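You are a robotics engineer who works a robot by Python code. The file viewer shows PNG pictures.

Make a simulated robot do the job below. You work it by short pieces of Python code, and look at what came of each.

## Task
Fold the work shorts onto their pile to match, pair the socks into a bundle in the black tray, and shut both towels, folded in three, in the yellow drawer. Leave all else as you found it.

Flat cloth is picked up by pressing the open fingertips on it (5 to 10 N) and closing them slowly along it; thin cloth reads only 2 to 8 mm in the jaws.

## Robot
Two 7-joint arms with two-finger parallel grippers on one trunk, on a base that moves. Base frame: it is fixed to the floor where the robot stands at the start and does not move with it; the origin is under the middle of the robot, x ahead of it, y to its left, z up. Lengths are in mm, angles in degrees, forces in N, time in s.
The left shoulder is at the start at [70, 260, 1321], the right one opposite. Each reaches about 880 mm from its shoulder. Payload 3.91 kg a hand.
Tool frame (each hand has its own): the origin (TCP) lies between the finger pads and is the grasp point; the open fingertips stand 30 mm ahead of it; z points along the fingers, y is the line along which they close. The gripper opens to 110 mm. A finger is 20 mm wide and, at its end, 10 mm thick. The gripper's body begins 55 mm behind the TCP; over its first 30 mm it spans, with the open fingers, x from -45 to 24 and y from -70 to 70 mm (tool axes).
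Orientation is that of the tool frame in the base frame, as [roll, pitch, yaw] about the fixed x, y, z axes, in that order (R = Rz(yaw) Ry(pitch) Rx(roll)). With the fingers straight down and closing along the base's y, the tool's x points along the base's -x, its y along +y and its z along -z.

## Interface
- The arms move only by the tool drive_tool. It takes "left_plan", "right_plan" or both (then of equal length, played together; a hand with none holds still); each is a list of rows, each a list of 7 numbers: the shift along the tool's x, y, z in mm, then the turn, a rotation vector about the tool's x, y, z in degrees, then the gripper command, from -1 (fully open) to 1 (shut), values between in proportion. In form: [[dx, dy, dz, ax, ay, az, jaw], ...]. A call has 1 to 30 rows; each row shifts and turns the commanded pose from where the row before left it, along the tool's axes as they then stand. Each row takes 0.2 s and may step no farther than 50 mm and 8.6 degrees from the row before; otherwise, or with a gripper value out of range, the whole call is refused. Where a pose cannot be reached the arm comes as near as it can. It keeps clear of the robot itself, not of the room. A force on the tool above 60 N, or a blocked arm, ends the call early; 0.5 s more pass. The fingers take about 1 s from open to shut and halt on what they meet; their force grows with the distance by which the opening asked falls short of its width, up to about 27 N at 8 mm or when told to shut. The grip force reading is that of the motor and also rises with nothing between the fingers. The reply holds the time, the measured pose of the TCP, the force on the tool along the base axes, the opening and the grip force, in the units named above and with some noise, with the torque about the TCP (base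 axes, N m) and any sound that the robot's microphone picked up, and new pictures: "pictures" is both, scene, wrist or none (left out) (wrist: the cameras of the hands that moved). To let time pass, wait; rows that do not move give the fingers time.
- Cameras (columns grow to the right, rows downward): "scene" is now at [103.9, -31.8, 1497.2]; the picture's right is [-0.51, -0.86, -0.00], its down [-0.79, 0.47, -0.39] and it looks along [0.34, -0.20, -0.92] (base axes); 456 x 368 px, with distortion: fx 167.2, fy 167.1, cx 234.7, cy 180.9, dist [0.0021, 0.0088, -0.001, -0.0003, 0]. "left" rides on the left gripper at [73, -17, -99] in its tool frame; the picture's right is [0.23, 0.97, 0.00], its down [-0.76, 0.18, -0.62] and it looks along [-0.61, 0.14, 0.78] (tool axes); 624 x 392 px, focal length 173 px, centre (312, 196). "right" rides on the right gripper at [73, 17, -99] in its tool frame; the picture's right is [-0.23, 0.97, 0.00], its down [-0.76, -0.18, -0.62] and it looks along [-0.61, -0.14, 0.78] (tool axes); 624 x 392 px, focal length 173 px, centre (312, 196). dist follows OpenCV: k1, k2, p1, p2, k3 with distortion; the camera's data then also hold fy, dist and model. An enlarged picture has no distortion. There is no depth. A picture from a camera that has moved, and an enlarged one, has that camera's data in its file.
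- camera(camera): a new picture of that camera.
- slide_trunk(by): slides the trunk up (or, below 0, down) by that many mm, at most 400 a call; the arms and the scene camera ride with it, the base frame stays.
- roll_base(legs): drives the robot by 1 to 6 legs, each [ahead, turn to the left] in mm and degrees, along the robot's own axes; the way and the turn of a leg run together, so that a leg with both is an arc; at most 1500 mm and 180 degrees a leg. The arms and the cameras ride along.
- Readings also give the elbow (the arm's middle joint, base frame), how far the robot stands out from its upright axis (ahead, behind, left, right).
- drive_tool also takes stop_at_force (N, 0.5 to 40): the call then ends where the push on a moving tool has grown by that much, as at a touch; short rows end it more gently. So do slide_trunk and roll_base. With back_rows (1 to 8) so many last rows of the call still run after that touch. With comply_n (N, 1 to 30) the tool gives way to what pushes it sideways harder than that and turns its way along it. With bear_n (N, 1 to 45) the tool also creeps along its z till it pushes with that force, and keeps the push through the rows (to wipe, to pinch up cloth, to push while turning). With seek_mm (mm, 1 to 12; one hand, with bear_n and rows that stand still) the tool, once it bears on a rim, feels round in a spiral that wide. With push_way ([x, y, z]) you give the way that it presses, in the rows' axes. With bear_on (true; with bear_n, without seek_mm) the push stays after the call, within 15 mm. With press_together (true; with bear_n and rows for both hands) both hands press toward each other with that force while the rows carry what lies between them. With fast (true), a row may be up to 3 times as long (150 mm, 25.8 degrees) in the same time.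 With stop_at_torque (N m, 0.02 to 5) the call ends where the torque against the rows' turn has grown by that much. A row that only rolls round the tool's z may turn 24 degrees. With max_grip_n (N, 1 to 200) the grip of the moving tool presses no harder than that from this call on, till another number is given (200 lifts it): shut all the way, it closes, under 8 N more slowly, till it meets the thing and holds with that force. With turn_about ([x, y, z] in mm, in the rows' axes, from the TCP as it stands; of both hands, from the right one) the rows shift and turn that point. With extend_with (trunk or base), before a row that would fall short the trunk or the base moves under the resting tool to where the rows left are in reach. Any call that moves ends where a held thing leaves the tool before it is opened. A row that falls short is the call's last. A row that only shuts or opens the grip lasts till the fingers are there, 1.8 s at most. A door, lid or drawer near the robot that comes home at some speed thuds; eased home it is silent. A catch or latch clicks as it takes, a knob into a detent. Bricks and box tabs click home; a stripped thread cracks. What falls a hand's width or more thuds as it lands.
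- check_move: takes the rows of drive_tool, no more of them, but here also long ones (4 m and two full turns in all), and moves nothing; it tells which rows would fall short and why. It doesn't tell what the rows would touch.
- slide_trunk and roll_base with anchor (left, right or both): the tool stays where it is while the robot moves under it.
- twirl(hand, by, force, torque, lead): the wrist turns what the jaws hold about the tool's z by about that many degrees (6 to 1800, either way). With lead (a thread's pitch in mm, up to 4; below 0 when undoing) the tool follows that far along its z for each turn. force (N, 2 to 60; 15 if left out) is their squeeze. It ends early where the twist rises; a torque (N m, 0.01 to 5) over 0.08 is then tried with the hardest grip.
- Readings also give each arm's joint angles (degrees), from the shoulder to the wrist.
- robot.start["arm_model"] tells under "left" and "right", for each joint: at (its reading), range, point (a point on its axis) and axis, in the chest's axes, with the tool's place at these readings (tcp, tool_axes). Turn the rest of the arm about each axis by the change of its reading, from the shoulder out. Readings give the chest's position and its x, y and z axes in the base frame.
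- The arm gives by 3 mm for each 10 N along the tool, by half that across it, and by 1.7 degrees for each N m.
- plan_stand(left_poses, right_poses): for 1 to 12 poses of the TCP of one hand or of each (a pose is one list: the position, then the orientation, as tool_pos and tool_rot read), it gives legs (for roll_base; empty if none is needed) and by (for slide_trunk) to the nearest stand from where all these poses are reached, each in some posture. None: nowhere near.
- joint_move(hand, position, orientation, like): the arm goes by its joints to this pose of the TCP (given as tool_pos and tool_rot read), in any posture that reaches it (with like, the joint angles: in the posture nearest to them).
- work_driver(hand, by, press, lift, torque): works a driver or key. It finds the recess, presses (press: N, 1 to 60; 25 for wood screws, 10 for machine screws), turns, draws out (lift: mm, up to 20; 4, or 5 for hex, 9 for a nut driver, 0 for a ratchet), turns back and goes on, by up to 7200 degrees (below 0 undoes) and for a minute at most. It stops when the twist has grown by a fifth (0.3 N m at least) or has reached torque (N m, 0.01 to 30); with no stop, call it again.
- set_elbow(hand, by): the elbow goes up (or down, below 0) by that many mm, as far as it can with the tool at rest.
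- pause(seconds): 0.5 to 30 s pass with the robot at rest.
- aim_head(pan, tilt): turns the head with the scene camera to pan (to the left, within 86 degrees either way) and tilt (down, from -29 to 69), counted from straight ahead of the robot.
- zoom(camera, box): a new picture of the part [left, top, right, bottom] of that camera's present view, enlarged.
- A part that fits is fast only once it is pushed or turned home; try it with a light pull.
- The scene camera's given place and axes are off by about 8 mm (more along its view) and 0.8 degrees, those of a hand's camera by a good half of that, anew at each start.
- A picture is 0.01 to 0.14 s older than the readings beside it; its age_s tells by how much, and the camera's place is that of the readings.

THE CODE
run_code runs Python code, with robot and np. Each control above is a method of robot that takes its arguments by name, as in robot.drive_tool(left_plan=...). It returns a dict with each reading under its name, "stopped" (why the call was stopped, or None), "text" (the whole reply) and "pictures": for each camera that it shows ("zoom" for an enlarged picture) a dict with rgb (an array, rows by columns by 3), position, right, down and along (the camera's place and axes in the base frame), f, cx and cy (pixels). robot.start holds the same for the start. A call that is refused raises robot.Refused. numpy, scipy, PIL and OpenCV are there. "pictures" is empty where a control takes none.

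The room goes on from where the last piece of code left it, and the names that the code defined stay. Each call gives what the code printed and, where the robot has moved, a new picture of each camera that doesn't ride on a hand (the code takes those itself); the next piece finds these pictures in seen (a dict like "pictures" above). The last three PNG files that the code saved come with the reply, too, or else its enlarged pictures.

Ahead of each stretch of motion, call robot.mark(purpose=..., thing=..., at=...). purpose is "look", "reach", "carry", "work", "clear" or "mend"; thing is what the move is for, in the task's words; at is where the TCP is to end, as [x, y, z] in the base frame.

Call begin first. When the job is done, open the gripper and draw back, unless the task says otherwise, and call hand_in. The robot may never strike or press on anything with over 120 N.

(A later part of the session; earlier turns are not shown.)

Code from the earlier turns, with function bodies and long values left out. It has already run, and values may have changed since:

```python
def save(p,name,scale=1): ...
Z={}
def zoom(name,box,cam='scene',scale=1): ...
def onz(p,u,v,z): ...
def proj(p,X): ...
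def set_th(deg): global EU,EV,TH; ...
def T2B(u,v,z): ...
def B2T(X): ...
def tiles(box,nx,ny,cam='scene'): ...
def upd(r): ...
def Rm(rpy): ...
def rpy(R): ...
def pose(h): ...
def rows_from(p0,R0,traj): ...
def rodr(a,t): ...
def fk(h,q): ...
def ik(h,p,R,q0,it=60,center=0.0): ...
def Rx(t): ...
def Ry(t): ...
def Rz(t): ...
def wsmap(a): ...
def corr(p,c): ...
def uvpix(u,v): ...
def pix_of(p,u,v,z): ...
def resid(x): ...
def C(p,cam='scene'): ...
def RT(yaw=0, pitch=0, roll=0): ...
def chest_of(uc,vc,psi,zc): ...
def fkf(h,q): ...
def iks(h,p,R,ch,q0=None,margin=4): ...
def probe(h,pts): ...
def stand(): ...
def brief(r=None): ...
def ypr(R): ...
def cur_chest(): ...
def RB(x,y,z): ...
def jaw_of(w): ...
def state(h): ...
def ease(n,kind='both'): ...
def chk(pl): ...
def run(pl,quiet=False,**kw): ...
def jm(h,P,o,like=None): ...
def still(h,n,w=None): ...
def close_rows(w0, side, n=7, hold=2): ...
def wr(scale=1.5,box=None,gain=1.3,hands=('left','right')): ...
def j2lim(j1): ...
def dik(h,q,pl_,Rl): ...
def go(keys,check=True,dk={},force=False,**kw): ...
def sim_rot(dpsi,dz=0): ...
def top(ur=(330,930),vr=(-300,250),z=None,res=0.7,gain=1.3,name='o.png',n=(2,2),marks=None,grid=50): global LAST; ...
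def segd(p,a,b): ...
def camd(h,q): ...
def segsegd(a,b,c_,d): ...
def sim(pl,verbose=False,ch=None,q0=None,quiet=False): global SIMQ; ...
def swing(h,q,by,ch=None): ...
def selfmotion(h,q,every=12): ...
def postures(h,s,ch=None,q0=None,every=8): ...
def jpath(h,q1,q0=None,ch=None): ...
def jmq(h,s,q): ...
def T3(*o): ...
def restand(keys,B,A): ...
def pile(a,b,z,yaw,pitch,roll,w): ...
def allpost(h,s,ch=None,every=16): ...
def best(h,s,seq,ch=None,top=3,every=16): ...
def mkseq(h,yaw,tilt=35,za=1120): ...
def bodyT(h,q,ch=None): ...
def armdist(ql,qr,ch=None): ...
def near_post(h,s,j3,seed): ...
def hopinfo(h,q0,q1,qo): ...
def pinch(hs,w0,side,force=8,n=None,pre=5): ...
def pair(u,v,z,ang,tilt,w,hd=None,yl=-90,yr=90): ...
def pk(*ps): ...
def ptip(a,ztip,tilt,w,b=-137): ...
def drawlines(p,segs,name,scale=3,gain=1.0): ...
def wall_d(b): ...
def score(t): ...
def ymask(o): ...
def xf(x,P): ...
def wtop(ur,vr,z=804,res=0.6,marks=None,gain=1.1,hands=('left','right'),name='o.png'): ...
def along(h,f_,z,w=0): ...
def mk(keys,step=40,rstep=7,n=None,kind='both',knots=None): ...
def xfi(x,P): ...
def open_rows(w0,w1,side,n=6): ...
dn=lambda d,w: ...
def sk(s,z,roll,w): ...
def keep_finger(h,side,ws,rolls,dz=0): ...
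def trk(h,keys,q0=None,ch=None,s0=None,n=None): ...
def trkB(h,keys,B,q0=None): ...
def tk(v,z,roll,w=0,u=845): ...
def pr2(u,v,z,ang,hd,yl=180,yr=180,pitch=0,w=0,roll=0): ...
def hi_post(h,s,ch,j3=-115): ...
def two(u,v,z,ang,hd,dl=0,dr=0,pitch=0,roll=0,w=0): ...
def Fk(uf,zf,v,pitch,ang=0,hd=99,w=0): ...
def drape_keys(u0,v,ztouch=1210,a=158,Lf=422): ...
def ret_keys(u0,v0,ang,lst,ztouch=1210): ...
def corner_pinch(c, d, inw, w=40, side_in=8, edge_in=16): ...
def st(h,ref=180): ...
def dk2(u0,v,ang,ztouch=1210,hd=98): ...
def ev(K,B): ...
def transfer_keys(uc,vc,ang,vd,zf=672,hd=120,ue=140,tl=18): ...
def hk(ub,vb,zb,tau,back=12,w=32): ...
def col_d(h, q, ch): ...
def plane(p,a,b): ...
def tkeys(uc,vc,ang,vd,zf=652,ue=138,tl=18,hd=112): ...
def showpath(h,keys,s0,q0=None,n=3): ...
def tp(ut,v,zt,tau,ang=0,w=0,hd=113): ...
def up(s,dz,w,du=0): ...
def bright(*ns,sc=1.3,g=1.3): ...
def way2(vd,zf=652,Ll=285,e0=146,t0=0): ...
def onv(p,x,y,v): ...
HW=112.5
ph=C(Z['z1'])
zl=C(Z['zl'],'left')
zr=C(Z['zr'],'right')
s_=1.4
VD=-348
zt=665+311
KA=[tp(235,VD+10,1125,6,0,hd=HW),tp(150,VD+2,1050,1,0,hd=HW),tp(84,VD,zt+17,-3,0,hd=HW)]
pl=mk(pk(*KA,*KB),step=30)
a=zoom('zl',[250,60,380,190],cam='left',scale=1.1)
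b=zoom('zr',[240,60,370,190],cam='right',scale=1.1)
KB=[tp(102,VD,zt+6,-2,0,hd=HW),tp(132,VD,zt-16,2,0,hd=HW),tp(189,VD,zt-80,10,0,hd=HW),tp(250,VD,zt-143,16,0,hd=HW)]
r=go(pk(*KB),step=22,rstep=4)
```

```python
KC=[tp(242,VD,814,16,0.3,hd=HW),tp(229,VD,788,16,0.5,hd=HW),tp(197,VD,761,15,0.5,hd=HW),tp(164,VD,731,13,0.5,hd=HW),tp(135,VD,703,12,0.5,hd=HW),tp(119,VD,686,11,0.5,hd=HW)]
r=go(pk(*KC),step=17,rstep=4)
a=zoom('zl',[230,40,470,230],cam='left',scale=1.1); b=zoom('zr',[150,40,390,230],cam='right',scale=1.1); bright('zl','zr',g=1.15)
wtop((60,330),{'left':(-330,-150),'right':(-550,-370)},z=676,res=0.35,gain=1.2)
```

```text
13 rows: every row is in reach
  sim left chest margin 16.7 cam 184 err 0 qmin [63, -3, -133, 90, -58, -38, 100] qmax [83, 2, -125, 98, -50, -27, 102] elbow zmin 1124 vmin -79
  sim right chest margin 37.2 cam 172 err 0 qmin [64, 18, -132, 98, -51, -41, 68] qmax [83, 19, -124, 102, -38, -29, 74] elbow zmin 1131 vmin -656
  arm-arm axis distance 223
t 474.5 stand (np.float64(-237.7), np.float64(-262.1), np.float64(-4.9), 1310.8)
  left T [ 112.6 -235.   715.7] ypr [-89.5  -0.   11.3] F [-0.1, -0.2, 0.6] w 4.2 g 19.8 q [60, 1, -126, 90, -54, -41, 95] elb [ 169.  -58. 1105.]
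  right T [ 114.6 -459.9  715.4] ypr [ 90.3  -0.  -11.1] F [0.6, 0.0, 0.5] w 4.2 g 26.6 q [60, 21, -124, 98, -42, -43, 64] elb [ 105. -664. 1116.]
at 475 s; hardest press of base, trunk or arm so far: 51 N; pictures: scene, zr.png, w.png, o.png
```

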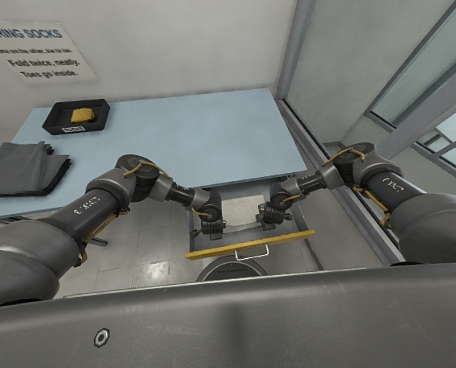

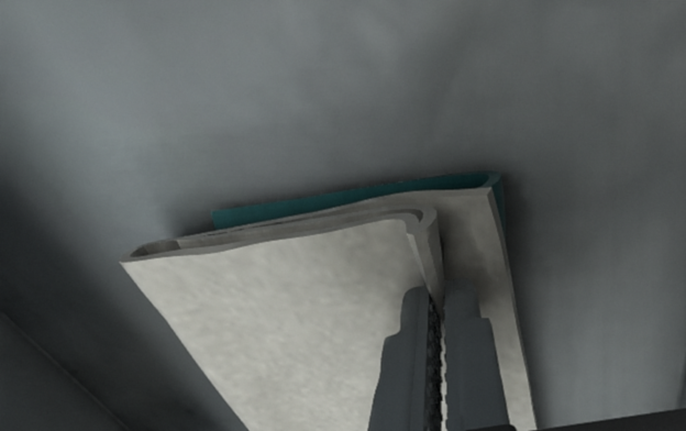

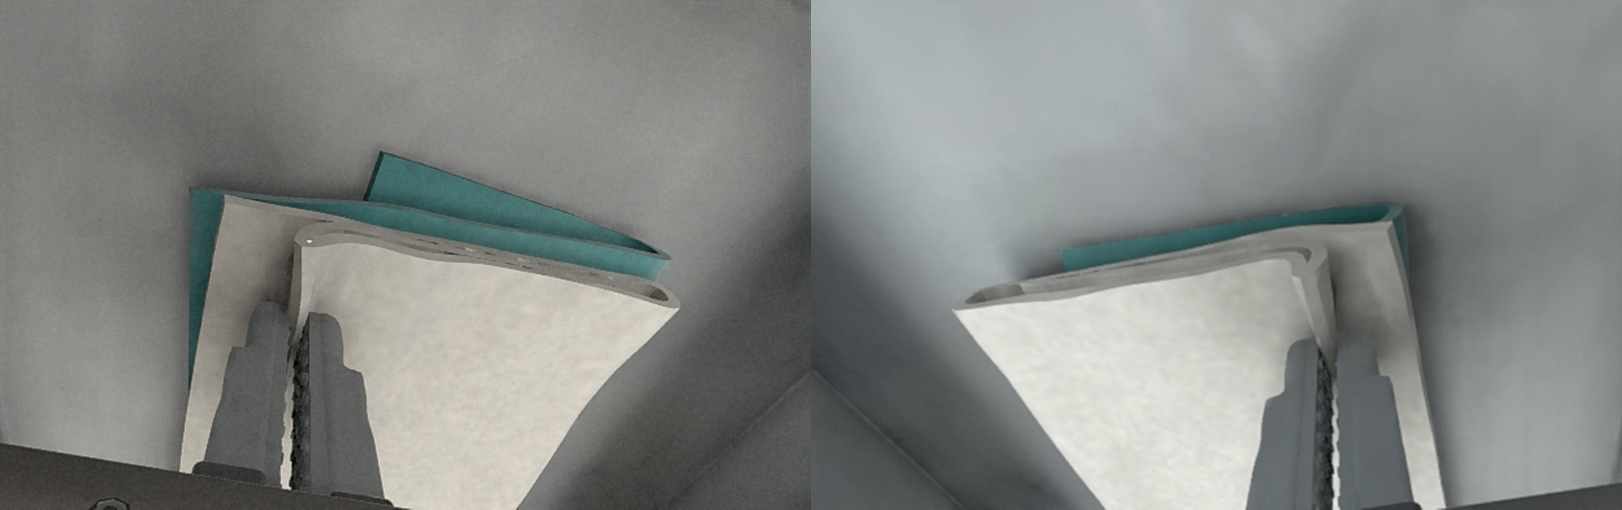

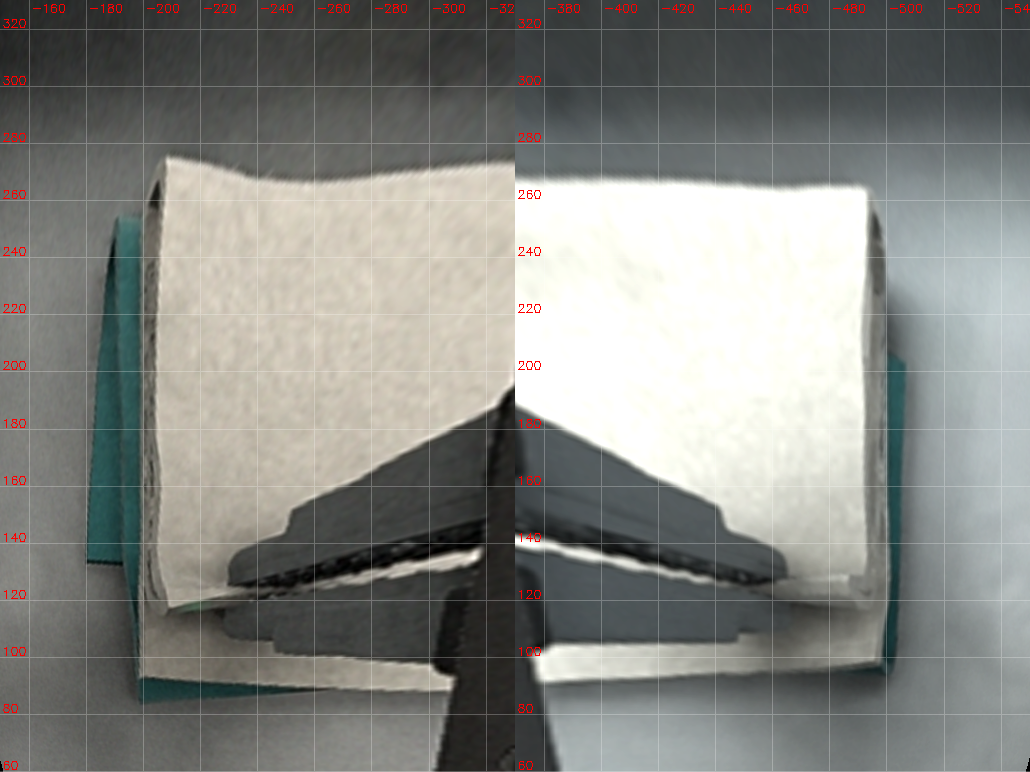

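```python
UO=259.5-297
sr=st('right',90); sl=st('left',-90)
kr=[tp(120,VD,735,8,0.5,w=26,hd=HW)['right'],(85,-455,835,90,6,-10,30),(-20,-440,835,90,12,-20,34),hk(UO,-420,694,28,75,34)]
kr[-1]=tuple(list(kr[-1][:4])+[4]+list(kr[-1][5:]))
q=showpath('right',kr+[hk(UO,-420,694,28,13,32),hk(UO+100,-420,695,33,13,0),hk(UO+200,-420,695,38,13,0),hk(UO+297,-420,695,42,13,0),hk(UO+297,-420,695,42,80,32),(130,-470,830,90,0,-25,40)],sr)
kl=[tp(120,VD,735,8,0.5,w=26,hd=HW)['left'],(125,-205,835,-90,0,6,32),(140,-120,890,-90,0,4,40),(150,-60,915,-90,0,4,40)]
q=showpath('left',kl,sl)
```

```text
[117.0, -460.0, 765.0, 90.0, 0.0, -8.0] (40.1, 170, 0, 23, 264, [66, 22, -122, 105, -52, -39, 73]) elb [ 120. -672. 1149.] col 411
   [85, -455, 835, 90, 6, -10] (42.3, 175, 0, 21, 236, [71, 26, -121, 123, -56, -45, 82]) elb [ 123. -697. 1181.] col 376
   [-20, -440, 835, 90, 12, -20] (45.8, 156, 0, 8, 228, [44, 31, -107, 136, -74, -77, 87]) elb [  23. -716. 1060.] col 252
   [-73.0, -420.0, 760.0, 90.0, 4.0, -28.0] (34.9, 140, 0, 9, 236, [31, 21, -115, 119, -72, -98, 91]) elb [ -25. -651.  993.] col 161
   [-44.0, -420.0, 705.0, 90.0, 0.0, -28.0] (21.6, 143, 0, 8, 305, [42, 6, -136, 104, -74, -86, 115]) elb [  43. -566. 1015.] col 188
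   [55.0, -420.0, 706.0, 90.0, 0.0, -33.0] (16.6, 146, 0, 2, 346, [55, 8, -146, 103, -17, -77, 68]) elb [  99. -588. 1074.] col 260
   [154.0, -420.0, 705.0, 90.0, 0.0, -38.0] (26.7, 146, 0, 2, 343, [60, 8, -146, 93, -11, -68, 62]) elb [ 118. -590. 1100.] col 345
   [251.0, -420.0, 705.0, 90.0, 0.0, -42.0] (24.5, 151, 0, 2, 348, [63, 5, -145, 79, -9, -56, 60]) elb [ 132. -571. 1116.] col 434
   [206.0, -420.0, 754.0, 90.0, 0.0, -42.0] (25.2, 149, 0, 2, 331, [67, 10, -141, 96, -15, -68, 61]) elb [ 140. -603. 1142.] col 396
   [130, -470, 830, 90, 0, -25] (32.6, 149, 0, 9, 243, [66, 26, -116, 120, -65, -62, 85]) elb [ 112. -695. 1155.] col 375
   [115.0, -236.0, 765.0, -90.0, 0.0, 8.0] (19.9, 182, 0, 21, 689, [65, 2, -122, 98, -62, -37, 102]) elb [ 189.  -51. 1136.] col 381
   [125, -205, 835, -90, 0, 6] (22.5, 186, 0, 15, 691, [74, 7, -119, 111, -69, -32, 109]) elb [ 215.  -21. 1192.] col 399
   [140, -120, 890, -90, 0, 4] (30.1, 187, 0, 15, 724, [82, 22, -118, 125, -69, -28, 105]) elb [ 219.   76. 1246.] col 417
   [150, -60, 915, -90, 0, 4] (45.4, 186, 0, 15, 798, [86, 33, -119, 129, -68, -26, 98]) elb [ 199.  145. 1273.] col 438
at 475 s; hardest press of base, trunk or arm so far: 51 N; pictures: none, as the robot has not moved
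```

```python
robot.mark(purpose='clear',thing='white towel',at=T2B(140,-110,895).tolist())
r=run({h+'_plan':[[0,0,0,0,0,0,jaw_of(26)]] for h in ('left','right')},quiet=True,max_grip_n=200)
kr=[tp(116,VD,738,9,0.5,w=28,hd=HW)['right'],(85,-457,835,90,4,-10,32),(-20,-442,838,90,8,-18,34),hk(UO,-422,694,26,72,34)]
kl=[tp(116,VD,738,9,0.5,w=28,hd=HW)['left'],(118,-210,835,-90,0,6,36),(135,-135,885,-90,0,4,48),(145,-85,905,-90,0,4,60)]
r=go({'right':kr,'left':kl},step=32,rstep=6)
top((0,360),(-600,-120),z=680,res=0.6,gain=1.15,n=(1,1))
zr=C(zoom('zr',[240,90,400,240],cam='right',scale=1.4),'right')
for v in (-445,-420,-330): print((proj(zr,T2B(UO,v,694))[0]*1.4).round())
```

```text
13 rows: right hand would fall short: row 9, 10, 11, 12, 13 (row 9: joint 3, 5 at its end (1 is at the shoulder); short by 14.0 mm and 2.0 degrees; another posture of the arm reaches the last pose; with extend_with the robot looks for a place from which the rows are in reach)
  sim left chest margin 19.9 cam 183 err 0 qmin [61, 1, -126, 92, -71, -41, 97] qmax [83, 29, -117, 128, -56, -27, 111] elbow zmin 1111 vmin -57
  sim right chest margin 19.1 cam 126 err 28 qmin [24, -1, -146, 99, -82, -98, 64] qmax [71, 31, -95, 136, -44, -42, 145] elbow zmin 984 vmin -709
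  arm-arm axis distance 222
NOT MOVED
[[1343.  337.]]
[[1255.  445.]]
[[1064.  678.]]
at 480 s; hardest press of base, trunk or arm so far: 51 N; pictures: scene, o.png, zr.png
```

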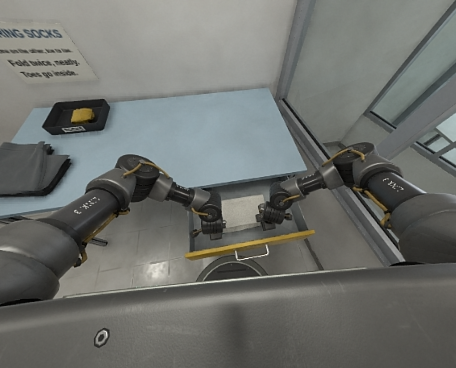

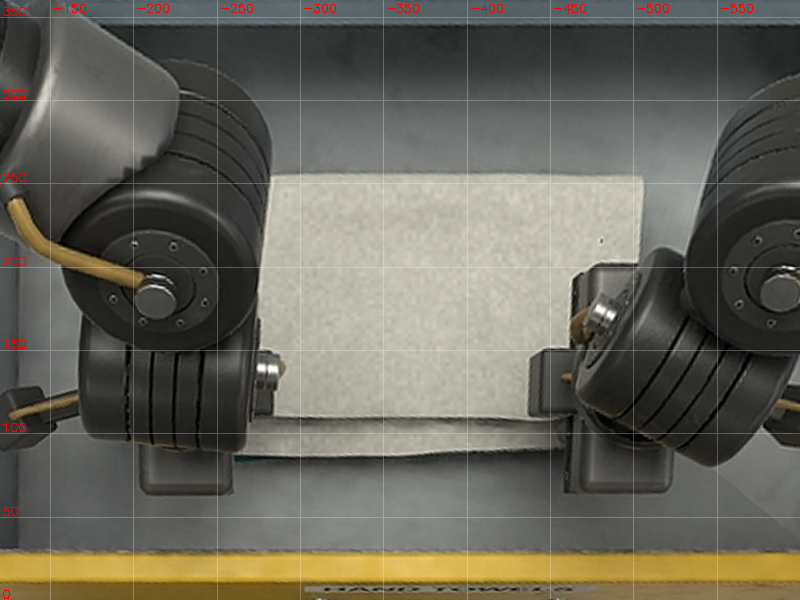

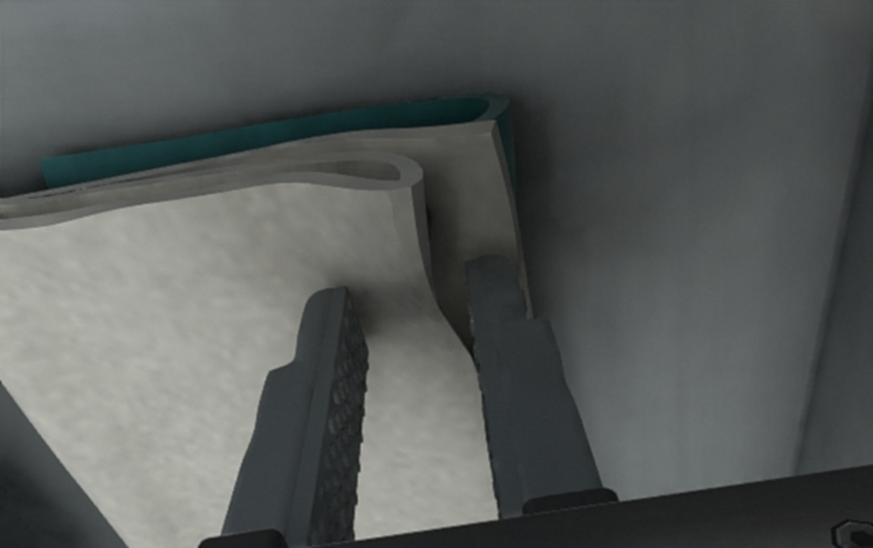

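```python
import inspect
print(state('left'),state('right'),stand())
```

```text
[ 112.75789385 -234.90333624  715.5         -89.48827432   -0.
   11.3          26.        ] [ 1.14778121e+02 -4.59942641e+02  7.15200000e+02  9.03117257e+01
 -6.36110936e-15 -1.10000000e+01  2.60000000e+01] (np.float64(-237.7), np.float64(-262.1), np.float64(-4.9), 1310.8)
at 480 s; hardest press of base, trunk or arm so far: 51 N; pictures: none, as the robot has not moved
```

```python
p=robot.camera(camera='scene')['pictures']['scene']; save(p,'s.png',2)
wr(1.3)
```

```text
at 480 s; hardest press of base, trunk or arm so far: 51 N; pictures: s.png, w.png
```

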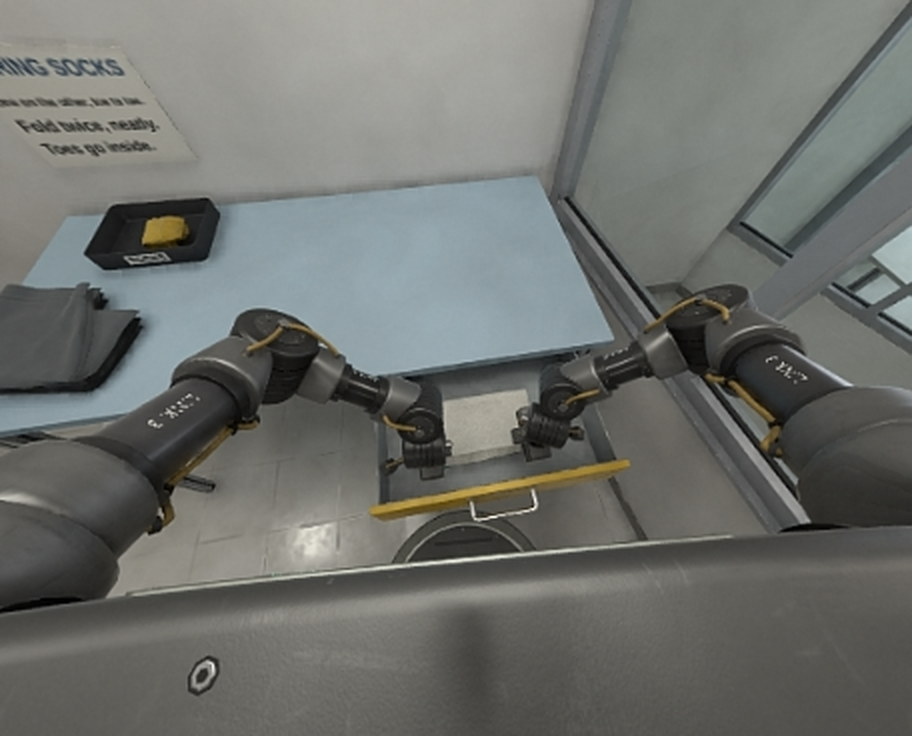

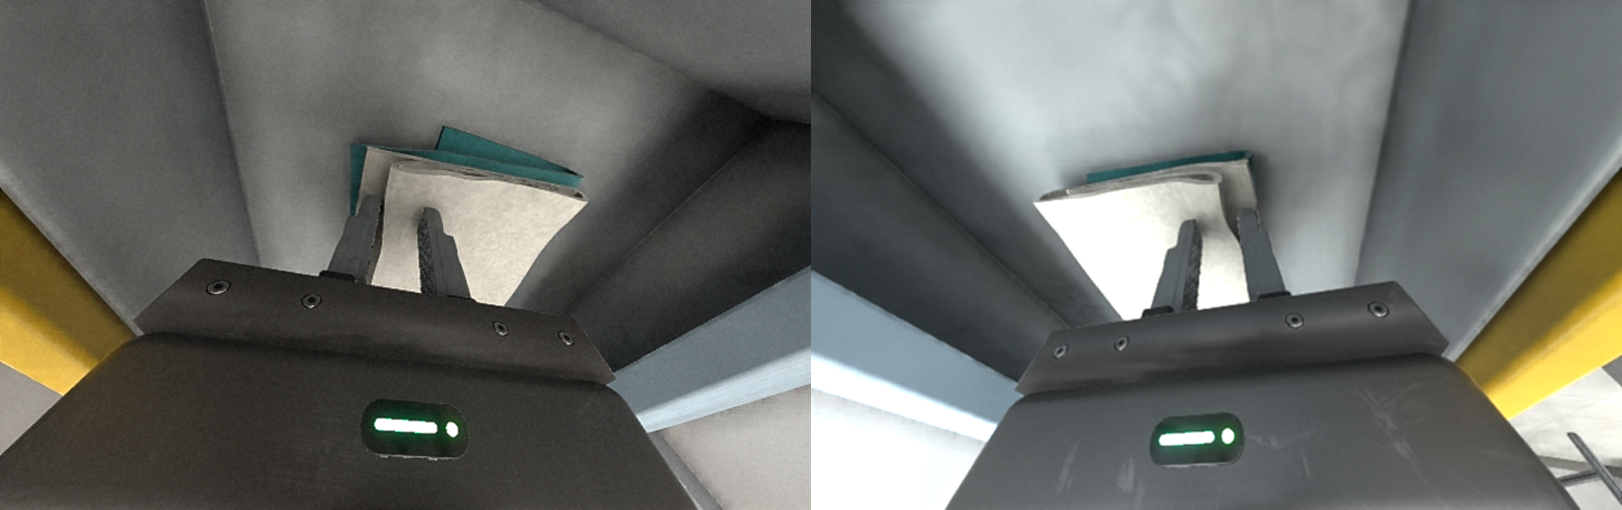

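```python
def ft(ut,v,zt,tau,pitch=0,w=0,yaw=90):
    R=RT(yaw,pitch,-tau); z=R[:,2]; zt_=np.array([z@EU,z@EV,z[2]])
    p=np.array([ut,v,zt])-30*zt_
    return (p[0],p[1],p[2],yaw,pitch,-tau,w)
s0=st('right',90)
for v in (-475,-500,-525):
  for pit in (0,6):
    print('v',v,'pitch',pit)
    keys=[tp(116,VD,738,9,0,26,HW)['right'],(88,(v-460)/2,832,90,pit*0.6,-11,16),(-22,v,828,90,pit,-17,0),ft(-28,v,732,22,pit),ft(120,v,732,30,pit),ft(290,v,732,38,pit)]
    showpath('right',keys,s0)
```

```text
v -475 pitch 0
   [111.0, -460.0, 768.0, 90.0, 0.0, -9.0] (40.1, 169, 0, 23, 263, [66, 22, -122, 107, -53, -42, 74]) elb [ 120. -672. 1149.] col 403
   [88.0, -468.0, 832.0, 90.0, 0.0, -11.0] (42.1, 174, 0, 19, 258, [72, 22, -122, 122, -65, -46, 93]) elb [ 135. -673. 1184.] col 377
   [-22, -475, 828, 90, 0, -17] (20.6, 180, 14, 2, 264, [66, 2, -146, 134, -82, -67, 143]) elb [ 143. -552. 1133.] col 271
   [-39.0, -475.0, 760.0, 90.0, 0.0, -22.0] (22.2, 148, 14, 2, 247, [39, 25, -116, 121, -82, -85, 101]) elb [   9. -680. 1027.] col 225
   [105.0, -475.0, 758.0, 90.0, 0.0, -30.0] (28.5, 152, 0, 2, 283, [67, 17, -146, 112, -19, -69, 67]) elb [ 127. -649. 1144.] col 332
   [272.0, -475.0, 756.0, 90.0, 0.0, -38.0] (33.8, 153, 0, 2, 284, [73, 13, -145, 89, -12, -51, 60]) elb [ 150. -625. 1178.] col 477
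v -475 pitch 6
   [111.0, -460.0, 768.0, 90.0, 0.0, -9.0] (40.1, 169, 0, 23, 263, [66, 22, -122, 107, -53, -42, 74]) elb [ 120. -672. 1149.] col 403
   [88.0, -468.0, 832.0, 90.0, 4.0, -11.0] (42.5, 174, 0, 21, 236, [71, 26, -121, 123, -58, -46, 84]) elb [ 122. -697. 1181.] col 377
   [-22, -475, 828, 90, 6, -17] (24.8, 172, 1, 2, 236, [65, 5, -146, 136, -82, -75, 141]) elb [ 138. -572. 1128.] col 270
   [-39.0, -478.0, 760.0, 90.0, 6.0, -22.0] (25.2, 176, 10, 2, 352, [52, 8, -146, 122, -82, -85, 135]) elb [  86. -587. 1059.] col 232
   [105.0, -478.0, 758.0, 90.0, 6.0, -30.0] (23.8, 127, 31, 2, 213, [59, 31, -138, 112, 12, -63, 24]) elb [  68. -727. 1119.] col 345
   [272.0, -478.0, 756.0, 90.0, 6.0, -38.0] (45.5, 138, 0, 11, 213, [63, 26, -128, 89, -1, -46, 31]) elb [  99. -697. 1135.] col 481
v -500 pitch 0
   [111.0, -460.0, 768.0, 90.0, 0.0, -9.0] (40.1, 169, 0, 23, 263, [66, 22, -122, 107, -53, -42, 74]) elb [ 120. -672. 1149.] col 403
   [88.0, -480.0, 832.0, 90.0, 0.0, -11.0] (42.3, 174, 0, 21, 245, [72, 24, -122, 123, -63, -46, 90]) elb [ 130. -686. 1185.] col 377
   [-22, -500, 828, 90, 0, -17] (25.8, 178, 10, 2, 247, [66, 8, -146, 135, -82, -70, 139]) elb [ 138. -592. 1134.] col 283
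   [-39.0, -500.0, 760.0, 90.0, 0.0, -22.0] (27.7, 151, 10, 2, 219, [51, 15, -139, 122, -82, -83, 125]) elb [  74. -629. 1059.] col 242
   [105.0, -500.0, 758.0, 90.0, 0.0, -30.0] (28.3, 113, 7, 2, 186, [48, 39, -120, 112, 7, -68, 12]) elb [  10. -763. 1091.] col 349
   [272.0, -500.0, 756.0, 90.0, 0.0, -38.0] (49.5, 127, 0, 30, 188, [52, 32, -108, 90, -6, -52, 16]) elb [  52. -724. 1096.] col 479
v -500 pitch 6
   [111.0, -460.0, 768.0, 90.0, 0.0, -9.0] (40.1, 169, 0, 23, 263, [66, 22, -122, 107, -53, -42, 74]) elb [ 120. -672. 1149.] col 403
   [88.0, -480.0, 832.0, 90.0, 4.0, -11.0] (42.7, 174, 0, 21, 222, [71, 29, -122, 123, -57, -46, 81]) elb [ 113. -715. 1183.] col 382
   [-22, -500, 828, 90, 6, -17] (49.9, 146, 0, 8, 168, [51, 42, -117, 136, -46, -73, 62]) elb [  12. -778. 1111.] col 280
   [-39.0, -503.0, 760.0, 90.0, 6.0, -22.0] (56.5, 116, 0, 10, 148, [-2, 48, -80, 123, 31, -61, -41]) elb [-218. -786. 1035.] col 254
   [105.0, -503.0, 758.0, 90.0, 6.0, -30.0] (53.0, 131, 0, 22, 183, [13, 44, -71, 112, 2, -58, -20]) elb [-137. -774. 1028.] col 360
   [272.0, -503.0, 756.0, 90.0, 6.0, -38.0] (45.7, 135, 0, 34, 194, [26, 33, -65, 90, -8, -46, -18]) elb [ -50. -722. 1018.] col 444
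v -525 pitch 0
   [111.0, -460.0, 768.0, 90.0, 0.0, -9.0] (40.1, 169, 0, 23, 263, [66, 22, -122, 107, -53, -42, 74]) elb [ 120. -672. 1149.] col 403
   [88.0, -492.0, 832.0, 90.0, 0.0, -11.0] (42.6, 174, 0, 21, 231, [72, 27, -123, 123, -62, -46, 87]) elb [ 121. -704. 1187.] col 382
   [-22, -525, 828, 90, 0, -17] (32.7, 175, 4, 2, 229, [65, 13, -146, 136, -82, -74, 135]) elb [ 128. -624. 1130.] col 288
   [-39.0, -525.0, 760.0, 90.0, 0.0, -22.0] (31.4, 168, 6, 2, 237, [53, 14, -146, 122, -82, -84, 132]) elb [  82. -626. 1067.] col 256
   [105.0, -525.0, 758.0, 90.0, 0.0, -30.0] (29.8, 121, 20, 2, 181, [56, 38, -132, 112, 9, -65, 19]) elb [  36. -762. 1119.] col 359
   [272.0, -525.0, 756.0, 90.0, 0.0, -38.0] (50.6, 133, 0, 18, 182, [60, 32, -121, 90, -5, -49, 26]) elb [  74. -729. 1130.] col 490
v -525 pitch 6
   [111.0, -460.0, 768.0, 90.0, 0.0, -9.0] (40.1, 169, 0, 23, 263, [66, 22, -122, 107, -53, -42, 74]) elb [ 120. -672. 1149.] col 403
   [88.0, -492.0, 832.0, 90.0, 4.0, -11.0] (43.0, 173, 0, 21, 209, [71, 31, -122, 123, -55, -46, 78]) elb [ 107. -726. 1185.] col 386
   [-22, -525, 828, 90, 6, -17] (53.0, 130, 0, 8, 127, [43, 54, -111, 136, -21, -69, 28]) elb [ -57. -829. 1124.] col 296
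   [-39.0, -528.0, 760.0, 90.0, 6.0, -22.0] (61.9, 121, 0, 10, 126, [12, 53, -98, 123, 32, -59, -30]) elb [-168. -814. 1063.] col 271
   [105.0, -528.0, 758.0, 90.0, 6.0, -30.0] (61.5, 132, 0, 22, 152, [27, 49, -90, 112, 5, -55, -9]) elb [ -91. -802. 1069.] col 373
   [272.0, -528.0, 756.0, 90.0, 6.0, -38.0] (53.7, 138, 0, 34, 161, [37, 38, -84, 89, -6, -42, -4]) elb [ -17. -752. 1060.] col 481
at 480 s; hardest press of base, trunk or arm so far: 51 N; pictures: none, as the robot has not moved
```

```python
s0=st('right',90)
for v in (-480,-500):
  for pit,t0 in ((0,4),(0,10),(4,8),(8,8)):
    print('v',v,'pitch',pit,'tau0',t0)
    keys=[tp(116,VD,738,9,0,26,HW)['right'],(85,(v-460)/2,818,90,pit*0.6,-7,16),(-16,v,815,90,pit,-t0,0),ft(-26,v,738,t0,pit),ft(60,v,736,t0+6,pit),ft(160,v,734,25,pit),ft(290,v,732,36,pit)]
    showpath('right',keys,s0)
```

```text
v -480 pitch 0 tau0 4
   [111.0, -460.0, 768.0, 90.0, 0.0, -9.0] (40.1, 169, 0, 23, 263, [66, 22, -122, 107, -53, -42, 74]) elb [ 120. -672. 1149.] col 403
   [85.0, -470.0, 818.0, 90.0, 0.0, -7.0] (42.1, 175, 0, 22, 253, [71, 23, -121, 119, -62, -41, 87]) elb [ 131. -679. 1179.] col 387
   [-16, -480, 815, 90, 0, -4] (40.0, 179, 0, 14, 254, [65, 20, -128, 130, -69, -52, 105]) elb [ 120. -661. 1140.] col 304
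   [-28.0, -480.0, 768.0, 90.0, 0.0, -4.0] (40.3, 174, 0, 15, 257, [58, 24, -127, 122, -59, -55, 89]) elb [  88. -683. 1107.] col 295
   [55.0, -480.0, 766.0, 90.0, 0.0, -10.0] (42.9, 170, 0, 20, 243, [62, 26, -124, 115, -52, -51, 77]) elb [  97. -696. 1131.] col 352
   [147.0, -480.0, 761.0, 90.0, 0.0, -25.0] (45.2, 156, 0, 21, 237, [64, 26, -126, 107, -31, -58, 57]) elb [ 103. -697. 1141.] col 394
   [272.0, -480.0, 756.0, 90.0, 0.0, -36.0] (41.4, 155, 0, 17, 239, [67, 21, -130, 89, -15, -50, 45]) elb [ 123. -668. 1151.] col 483
v -480 pitch 0 tau0 10
   [111.0, -460.0, 768.0, 90.0, 0.0, -9.0] (40.1, 169, 0, 23, 263, [66, 22, -122, 107, -53, -42, 74]) elb [ 120. -672. 1149.] col 403
   [85.0, -470.0, 818.0, 90.0, 0.0, -7.0] (42.1, 175, 0, 22, 253, [71, 23, -121, 119, -62, -41, 87]) elb [ 131. -679. 1179.] col 387
   [-16, -480, 815, 90, 0, -10] (35.1, 179, 0, 9, 254, [64, 15, -132, 132, -75, -60, 117]) elb [ 126. -631. 1129.] col 284
   [-31.0, -480.0, 768.0, 90.0, 0.0, -10.0] (35.7, 171, 0, 10, 267, [56, 22, -130, 123, -60, -64, 93]) elb [  84. -671. 1093.] col 271
   [52.0, -480.0, 765.0, 90.0, 0.0, -16.0] (41.2, 164, 0, 17, 246, [61, 25, -128, 117, -47, -60, 76]) elb [  95. -690. 1123.] col 326
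   [147.0, -480.0, 761.0, 90.0, 0.0, -25.0] (44.6, 157, 0, 17, 242, [65, 25, -130, 107, -31, -57, 60]) elb [ 107. -692. 1144.] col 388
   [272.0, -480.0, 756.0, 90.0, 0.0, -36.0] (40.2, 157, 0, 14, 246, [68, 20, -133, 89, -14, -50, 48]) elb [ 127. -663. 1155.] col 481
v -480 pitch 4 tau0 8
   [111.0, -460.0, 768.0, 90.0, 0.0, -9.0] (40.1, 169, 0, 23, 263, [66, 22, -122, 107, -53, -42, 74]) elb [ 120. -672. 1149.] col 403
   [85.0, -470.0, 818.0, 90.0, 2.0, -7.0] (42.3, 174, 0, 25, 239, [70, 26, -121, 119, -58, -41, 82]) elb [ 120. -697. 1175.] col 388
   [-16, -480, 815, 90, 4, -8] (45.0, 174, 0, 12, 237, [63, 26, -128, 132, -61, -59, 94]) elb [  99. -697. 1135.] col 296
   [-30.0, -482.0, 768.0, 90.0, 4.0, -8.0] (45.6, 160, 0, 13, 217, [54, 31, -126, 124, -45, -61, 70]) elb [  55. -723. 1098.] col 281
   [53.0, -482.0, 765.0, 90.0, 4.0, -14.0] (49.9, 158, 0, 21, 211, [59, 32, -123, 117, -38, -56, 60]) elb [  70. -729. 1124.] col 344
   [147.0, -482.0, 761.0, 90.0, 4.0, -25.0] (50.8, 151, 0, 23, 209, [61, 32, -124, 107, -21, -55, 44]) elb [  76. -730. 1134.] col 400
   [272.0, -482.0, 756.0, 90.0, 4.0, -36.0] (45.6, 151, 0, 22, 214, [63, 26, -125, 89, -8, -47, 34]) elb [ 100. -696. 1136.] col 485
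v -480 pitch 8 tau0 8
   [111.0, -460.0, 768.0, 90.0, 0.0, -9.0] (40.1, 169, 0, 23, 263, [66, 22, -122, 107, -53, -42, 74]) elb [ 120. -672. 1149.] col 403
   [85.0, -470.0, 818.0, 90.0, 5.0, -7.0] (42.6, 174, 0, 24, 226, [70, 28, -121, 120, -54, -41, 78]) elb [ 114. -708. 1177.] col 388
   [-16, -480, 815, 90, 8, -8] (49.0, 165, 0, 12, 201, [61, 34, -125, 132, -48, -58, 75]) elb [  69. -741. 1136.] col 304
   [-30.0, -484.0, 767.0, 90.0, 8.0, -8.0] (53.5, 152, 0, 13, 184, [51, 39, -123, 124, -31, -59, 52]) elb [  20. -764. 1102.] col 293
   [53.0, -484.0, 765.0, 90.0, 8.0, -14.0] (56.1, 152, 0, 21, 184, [56, 38, -120, 117, -29, -53, 47]) elb [  42. -760. 1122.] col 353
   [147.0, -484.0, 761.0, 90.0, 8.0, -25.0] (54.9, 150, 0, 27, 185, [57, 36, -119, 107, -15, -51, 33]) elb [  52. -749. 1123.] col 405
   [273.0, -484.0, 756.0, 90.0, 8.0, -36.0] (49.1, 151, 0, 28, 194, [59, 30, -118, 89, -4, -42, 24]) elb [  78. -717. 1123.] col 493
v -500 pitch 0 tau0 4
   [111.0, -460.0, 768.0, 90.0, 0.0, -9.0] (40.1, 169, 0, 23, 263, [66, 22, -122, 107, -53, -42, 74]) elb [ 120. -672. 1149.] col 403
   [85.0, -480.0, 818.0, 90.0, 0.0, -7.0] (42.3, 174, 0, 23, 243, [71, 25, -122, 119, -61, -41, 85]) elb [ 125. -691. 1180.] col 390
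   [-16, -500, 815, 90, 0, -4] (45.0, 178, 0, 13, 240, [65, 25, -128, 131, -65, -52, 98]) elb [ 108. -691. 1144.] col 310
   [-28.0, -500.0, 768.0, 90.0, 0.0, -4.0] (45.3, 170, 0, 14, 230, [58, 29, -127, 123, -55, -55, 82]) elb [  75. -713. 1113.] col 303
   [55.0, -500.0, 766.0, 90.0, 0.0, -10.0] (47.6, 167, 0, 20, 221, [62, 30, -124, 115, -49, -51, 71]) elb [  86. -719. 1136.] col 362
   [147.0, -500.0, 761.0, 90.0, 0.0, -25.0] (49.3, 153, 0, 21, 216, [63, 30, -126, 107, -27, -57, 51]) elb [  88. -720. 1140.] col 400
   [272.0, -500.0, 756.0, 90.0, 0.0, -36.0] (44.8, 153, 0, 19, 219, [66, 25, -128, 89, -12, -49, 40]) elb [ 110. -692. 1150.] col 493
v -500 pitch 0 tau0 10
   [111.0, -460.0, 768.0, 90.0, 0.0, -9.0] (40.1, 169, 0, 23, 263, [66, 22, -122, 107, -53, -42, 74]) elb [ 120. -672. 1149.] col 403
   [85.0, -480.0, 818.0, 90.0, 0.0, -7.0] (42.3, 174, 0, 23, 243, [71, 25, -122, 119, -61, -41, 85]) elb [ 125. -691. 1180.] col 390
   [-16, -500, 815, 90, 0, -10] (41.3, 177, 0, 12, 242, [64, 22, -132, 132, -70, -61, 107]) elb [ 111. -674. 1135.] col 296
   [-31.0, -500.0, 768.0, 90.0, 0.0, -10.0] (42.0, 164, 0, 13, 231, [56, 29, -129, 124, -52, -65, 81]) elb [  67. -713. 1103.] col 284
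   [52.0, -500.0, 765.0, 90.0, 0.0, -16.0] (47.4, 159, 0, 18, 218, [61, 30, -127, 117, -42, -60, 67]) elb [  81. -719. 1130.] col 341
   [147.0, -500.0, 761.0, 90.0, 0.0, -25.0] (49.1, 154, 0, 19, 217, [64, 29, -128, 107, -27, -57, 53]) elb [  93. -715. 1143.] col 398
   [272.0, -500.0, 756.0, 90.0, 0.0, -36.0] (44.1, 154, 0, 17, 223, [67, 24, -130, 89, -12, -49, 42]) elb [ 115. -687. 1154.] col 492
v -500 pitch 4 tau0 8
   [111.0, -460.0, 768.0, 90.0, 0.0, -9.0] (40.1, 169, 0, 23, 263, [66, 22, -122, 107, -53, -42, 74]) elb [ 120. -672. 1149.] col 403
   [85.0, -480.0, 818.0, 90.0, 2.0, -7.0] (42.5, 174, 0, 24, 229, [70, 27, -121, 120, -57, -41, 80]) elb [ 117. -703. 1176.] col 386
   [-16, -500, 815, 90, 4, -8] (48.6, 169, 0, 12, 209, [62, 32, -127, 132, -56, -59, 84]) elb [  78. -731. 1138.] col 304
   [-30.0, -502.0, 768.0, 90.0, 4.0, -8.0] (51.9, 155, 0, 13, 189, [53, 37, -125, 124, -39, -60, 60]) elb [  33. -755. 1106.] col 293
   [53.0, -502.0, 765.0, 90.0, 4.0, -14.0] (55.2, 155, 0, 21, 188, [58, 37, -122, 117, -35, -56, 53]) elb [  51. -756. 1128.] col 354
   [147.0, -502.0, 761.0, 90.0, 4.0, -25.0] (54.7, 150, 0, 25, 188, [60, 36, -122, 108, -19, -54, 38]) elb [  60. -751. 1136.] col 407
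   [272.0, -502.0, 756.0, 90.0, 4.0, -36.0] (48.9, 150, 0, 25, 195, [62, 30, -122, 90, -7, -45, 29]) elb [  86. -718. 1136.] col 494
v -500 pitch 8 tau0 8
   [111.0, -460.0, 768.0, 90.0, 0.0, -9.0] (40.1, 169, 0, 23, 263, [66, 22, -122, 107, -53, -42, 74]) elb [ 120. -672. 1149.] col 403
   [85.0, -480.0, 818.0, 90.0, 5.0, -7.0] (42.8, 174, 0, 24, 216, [70, 30, -121, 120, -53, -41, 76]) elb [ 108. -720. 1179.] col 393
   [-16, -500, 815, 90, 8, -8] (51.3, 160, 0, 12, 173, [60, 40, -124, 132, -43, -57, 66]) elb [  45. -772. 1143.] col 314
   [-30.0, -504.0, 767.0, 90.0, 8.0, -8.0] (59.1, 150, 0, 13, 163, [50, 43, -122, 124, -27, -57, 44]) elb [   2. -784. 1109.] col 302
   [53.0, -504.0, 765.0, 90.0, 8.0, -14.0] (59.9, 150, 0, 21, 164, [55, 42, -119, 117, -26, -52, 42]) elb [  24. -780. 1127.] col 362
   [147.0, -504.0, 761.0, 90.0, 8.0, -25.0] (58.1, 150, 0, 28, 168, [56, 40, -118, 108, -13, -49, 29]) elb [  35. -770. 1127.] col 410
   [273.0, -504.0, 756.0, 90.0, 8.0, -36.0] (51.8, 151, 0, 29, 179, [58, 33, -116, 89, -4, -40, 21]) elb [  67. -733. 1123.] col 501
at 480 s; hardest press of base, trunk or arm so far: 51 N; pictures: none, as the robot has not moved
```

```python
VP=-485
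u0=tp(116,VD,738,9,0,26,HW)
keys={'right':[u0['right'],(85,-472,820,90,1,-7,16),(-22,VP,818,90,2,-8,0),ft(-29,VP,738,8,2)],
      'left':[u0['left'],(118,-210,835,-90,0,6,26),(135,-135,885,-90,0,4,40),(145,-85,905,-90,0,4,50)]}
robot.mark(purpose='reach',thing='yellow drawer',at=T2B(*keys['right'][-1][:3]).tolist())
r=go(keys,step=32)
if r is not None:
    top((-80,330),(-680,-80),z=680,res=0.7,gain=1.2)
    wr(1.3)
```

```text
12 rows: every row is in reach
  sim left chest margin 19.9 cam 183 err 0 qmin [61, 1, -126, 92, -71, -41, 97] qmax [83, 29, -117, 128, -56, -27, 111] elbow zmin 1111 vmin -57
  sim right chest margin 40.3 cam 164 err 0 qmin [55, 21, -130, 99, -69, -62, 66] qmax [70, 29, -120, 133, -44, -40, 105] elbow zmin 1097 vmin -712
  arm-arm axis distance 223
t 482.8 stand (np.float64(-237.7), np.float64(-262.1), np.float64(-4.9), 1311.8)
  left T [144.3 -85.9 905.8] ypr [-90.1   0.1   4.1] F [-0.8, -0.4, 0.2] w 51.0 g 0.0 q [83, 29, -117, 128, -70, -27, 102] elb [ 207.  119. 1255.]
  right T [ -34.3 -486.6  767.3] ypr [90.   2.  -8.2] F [0.3, -0.1, 0.2] w 0.0 g 19.7 q [54, 30, -126, 124, -52, -63, 77] elb [  58. -715. 1096.]
at 483 s; hardest press of base, trunk or arm so far: 51 N; pictures: scene, o.png, w.png
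```

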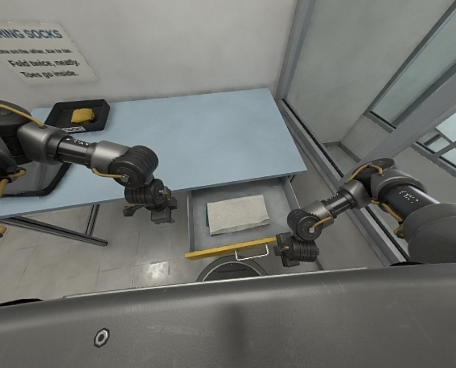

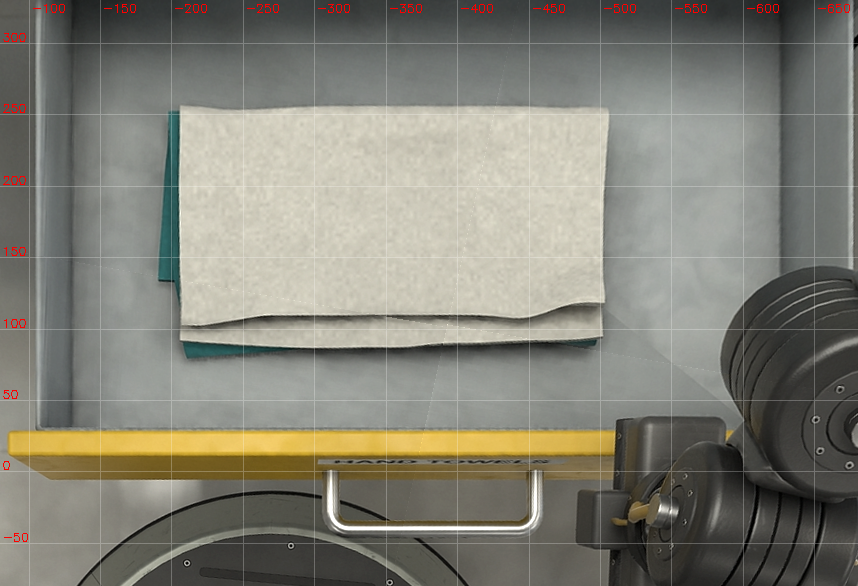

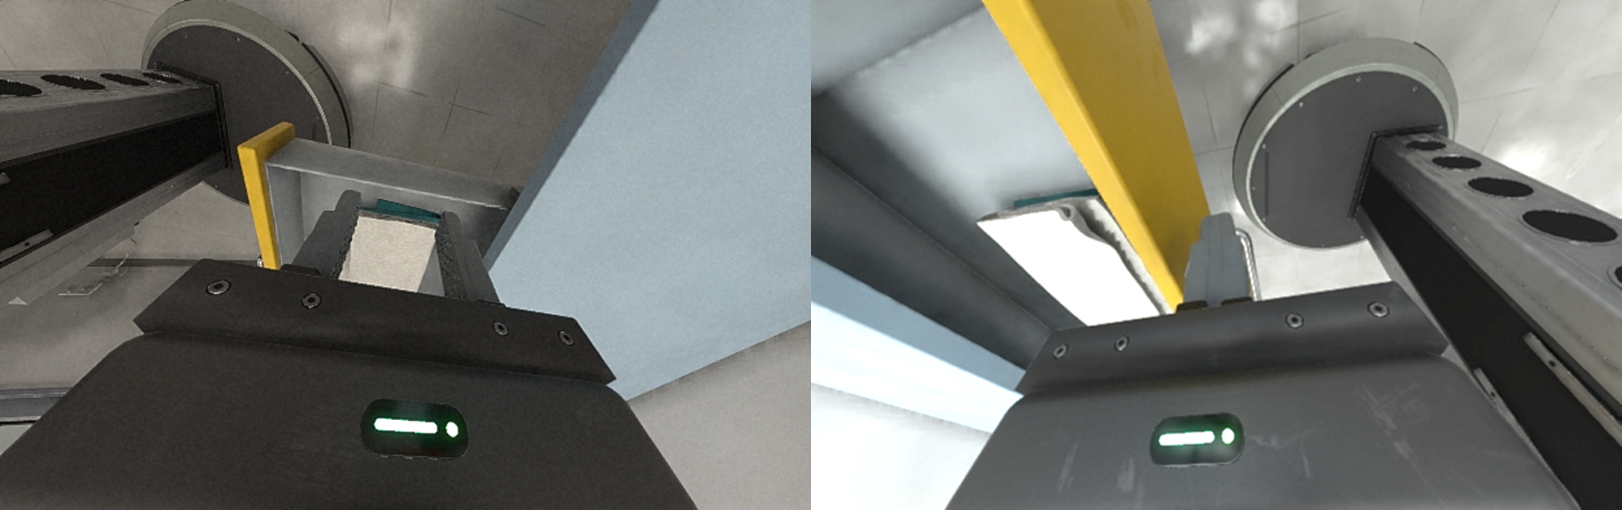

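```python
a=zoom('a',[195,180,285,245],'scene',1)
b=zoom('b',[115,135,255,235],'right',1)
c=zoom('c',[255,140,355,215],'left',1)
print(a['rgb'].shape,b['rgb'].shape)
```

```text
(373, 456, 3) (392, 624, 3)
at 483 s; hardest press of base, trunk or arm so far: 51 N; pictures: a.png, b.png, c.png
```

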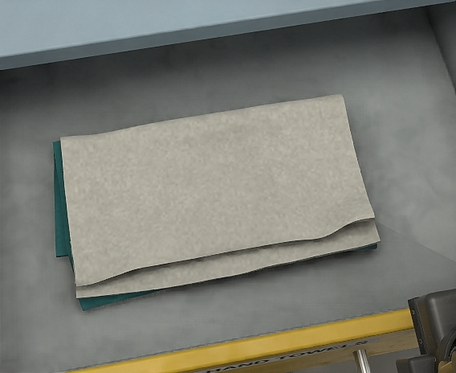

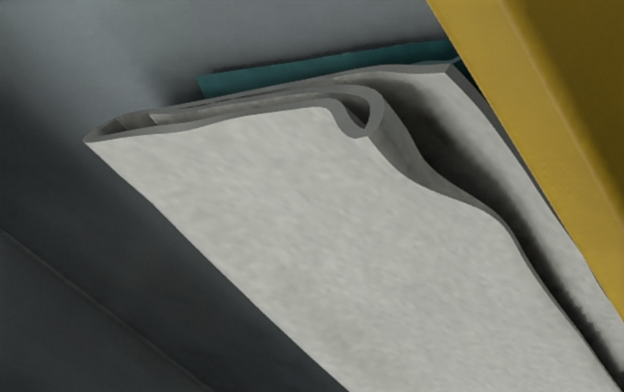

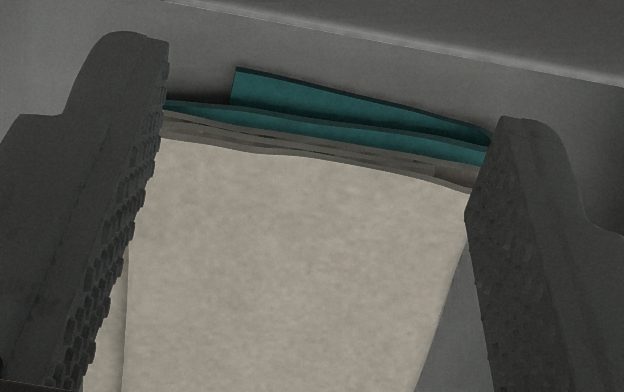

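```python
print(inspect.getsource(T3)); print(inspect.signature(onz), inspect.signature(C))
def ray(p,x,y):
    d=np.array(p['along'])+np.array(p['right'])*(x-p['cx'])/p['f']+np.array(p['down'])*(y-p['cy'])/p['f']; return np.array(p['position'],float),d/np.linalg.norm(d)
def tri2(p,xy,q,xy2):
    A=np.zeros((3,3));b_=np.zeros(3); rs=[ray(p,*xy),ray(q,*xy2)]
    for o,d in rs: M=np.eye(3)-np.outer(d,d); A+=M; b_+=M@o
    X=np.linalg.solve(A,b_); return B2T(X).round(1),[round(float(np.linalg.norm(np.cross(X-o,d))),1) for o,d in rs]
print('curl top',tri2(Z['a'],(374,217),Z['b'],(363,137)))
print('far right corner',tri2(Z['a'],(341,95),Z['b'],(85,141)))
print('bottom near right corner',tri2(Z['a'],(380,240),Z['b'],(445,70)))
```

```text
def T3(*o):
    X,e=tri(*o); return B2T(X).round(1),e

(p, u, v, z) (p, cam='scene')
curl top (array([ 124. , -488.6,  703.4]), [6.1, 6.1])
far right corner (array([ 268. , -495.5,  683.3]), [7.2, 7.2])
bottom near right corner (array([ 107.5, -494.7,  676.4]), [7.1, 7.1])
at 483 s; hardest press of base, trunk or arm so far: 51 N; pictures: none, as the robot has not moved
```

```python
A_=C(Z['a']); B_=C(Z['b'],'right')
for nm,x,y in (('curl top',(374,217),(363,137)),('far corner',(341,95),(85,141)),('bottom near',(380,240),(445,70)),('crease v-450',(322,238),(500,220))):
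    try: print(nm,T3((A_,*x),(B_,*y)))
    except Exception as e: print(e)
s0=st('right',90)
keys=[(-24,VP,820,90,2,-7,0),(70,VP,822,90,1,-7,0),ft(152,VP,715,7),ft(148,VP,688,6),ft(125,VP,684,4),ft(103,VP,681,2),ft(101,VP,715,2)]
showpath('right',keys,s0)
```

```text
curl top (array([ 110.2, -493.7,  708.2]), [1.2, 1.2])
far corner (array([ 248.4, -499.7,  688. ]), [2.7, 2.7])
bottom near (array([  93.6, -499.5,  683.2]), [1.6, 1.6])
crease v-450 (array([ 104. , -444. ,  688.3]), [1.2, 1.2])
   [-24, -485, 820, 90, 2, -7] (42.1, 165, 0, 11, 229, [63, 23, -128, 133, -70, -58, 105]) elb [ 107. -679. 1132.] col 294
   [70, -485, 822, 90, 1, -7] (43.4, 177, 0, 12, 230, [69, 28, -120, 122, -63, -43, 85]) elb [ 112. -708. 1173.] col 379
   [148.0, -485.0, 745.0, 90.0, 0.0, -7.0] (44.3, 173, 0, 23, 229, [64, 25, -118, 97, -49, -34, 61]) elb [ 108. -689. 1143.] col 452
   [145.0, -485.0, 718.0, 90.0, 0.0, -6.0] (42.8, 173, 0, 28, 249, [61, 24, -119, 92, -45, -33, 58]) elb [ 101. -682. 1126.] col 450
   [123.0, -485.0, 714.0, 90.0, 0.0, -4.0] (42.8, 173, 0, 28, 255, [60, 24, -119, 93, -46, -33, 59]) elb [  98. -682. 1120.] col 438
   [102.0, -485.0, 711.0, 90.0, 0.0, -2.0] (43.0, 173, 0, 27, 254, [59, 24, -120, 95, -47, -33, 61]) elb [  94. -682. 1115.] col 419
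   [100.0, -485.0, 745.0, 90.0, 0.0, -2.0] (43.3, 174, 0, 27, 245, [62, 25, -119, 102, -52, -34, 66]) elb [ 102. -689. 1132.] col 414
at 483 s; hardest press of base, trunk or arm so far: 51 N; pictures: none, as the robot has not moved
```

```python
keys={'right':[(-24,VP,820,90,2,-7,0),(70,VP,822,90,1,-7,0),ft(146,VP-1,735,7),ft(146,VP-2,693,6),ft(124,VP-2,688,4),ft(101,VP-2,684,2),ft(100,VP-2,682,2),ft(100,VP-2,722,2)]}
robot.mark(purpose='work',thing='white towel',at=T2B(*keys['right'][-1][:3]).tolist())
r=go(keys,step=30,knots=[0,1.8,4.6,7.4,9.4,11.0,12.6,13.8,16.0],n=18)
if r is not None:
    top((40,300),(-560,-160),z=683,res=0.5,gain=1.2)
    zoom('b',[190,90,420,235],'right',1)
```

```text
22 rows: every row is in reach
  sim right chest margin 42.2 cam 166 err 0 qmin [55, 23, -127, 93, -71, -62, 58] qmax [68, 29, -117, 133, -46, -33, 105] elbow zmin 1100 vmin -709
  arm-arm axis distance 400
t 487.6 stand (np.float64(-237.7), np.float64(-262.1), np.float64(-4.9), 1311.2)
  left T [144.3 -85.8 905.7] ypr [-90.1   0.1   4.1] F [-0.6, -0.3, 0.0] w 51.0 g 0.1 q [83, 29, -117, 128, -70, -27, 102] elb [ 207.  119. 1255.]
  right T [ 100.  -486.5  752.1] ypr [89.9  0.1 -2. ] F [0.3, -0.4, -0.1] w 0.0 g 20.3 q [63, 26, -118, 103, -54, -34, 67] elb [ 100. -697. 1137.]
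at 488 s; hardest press of base, trunk or arm so far: 51 N; pictures: scene, o.png, b.png
```

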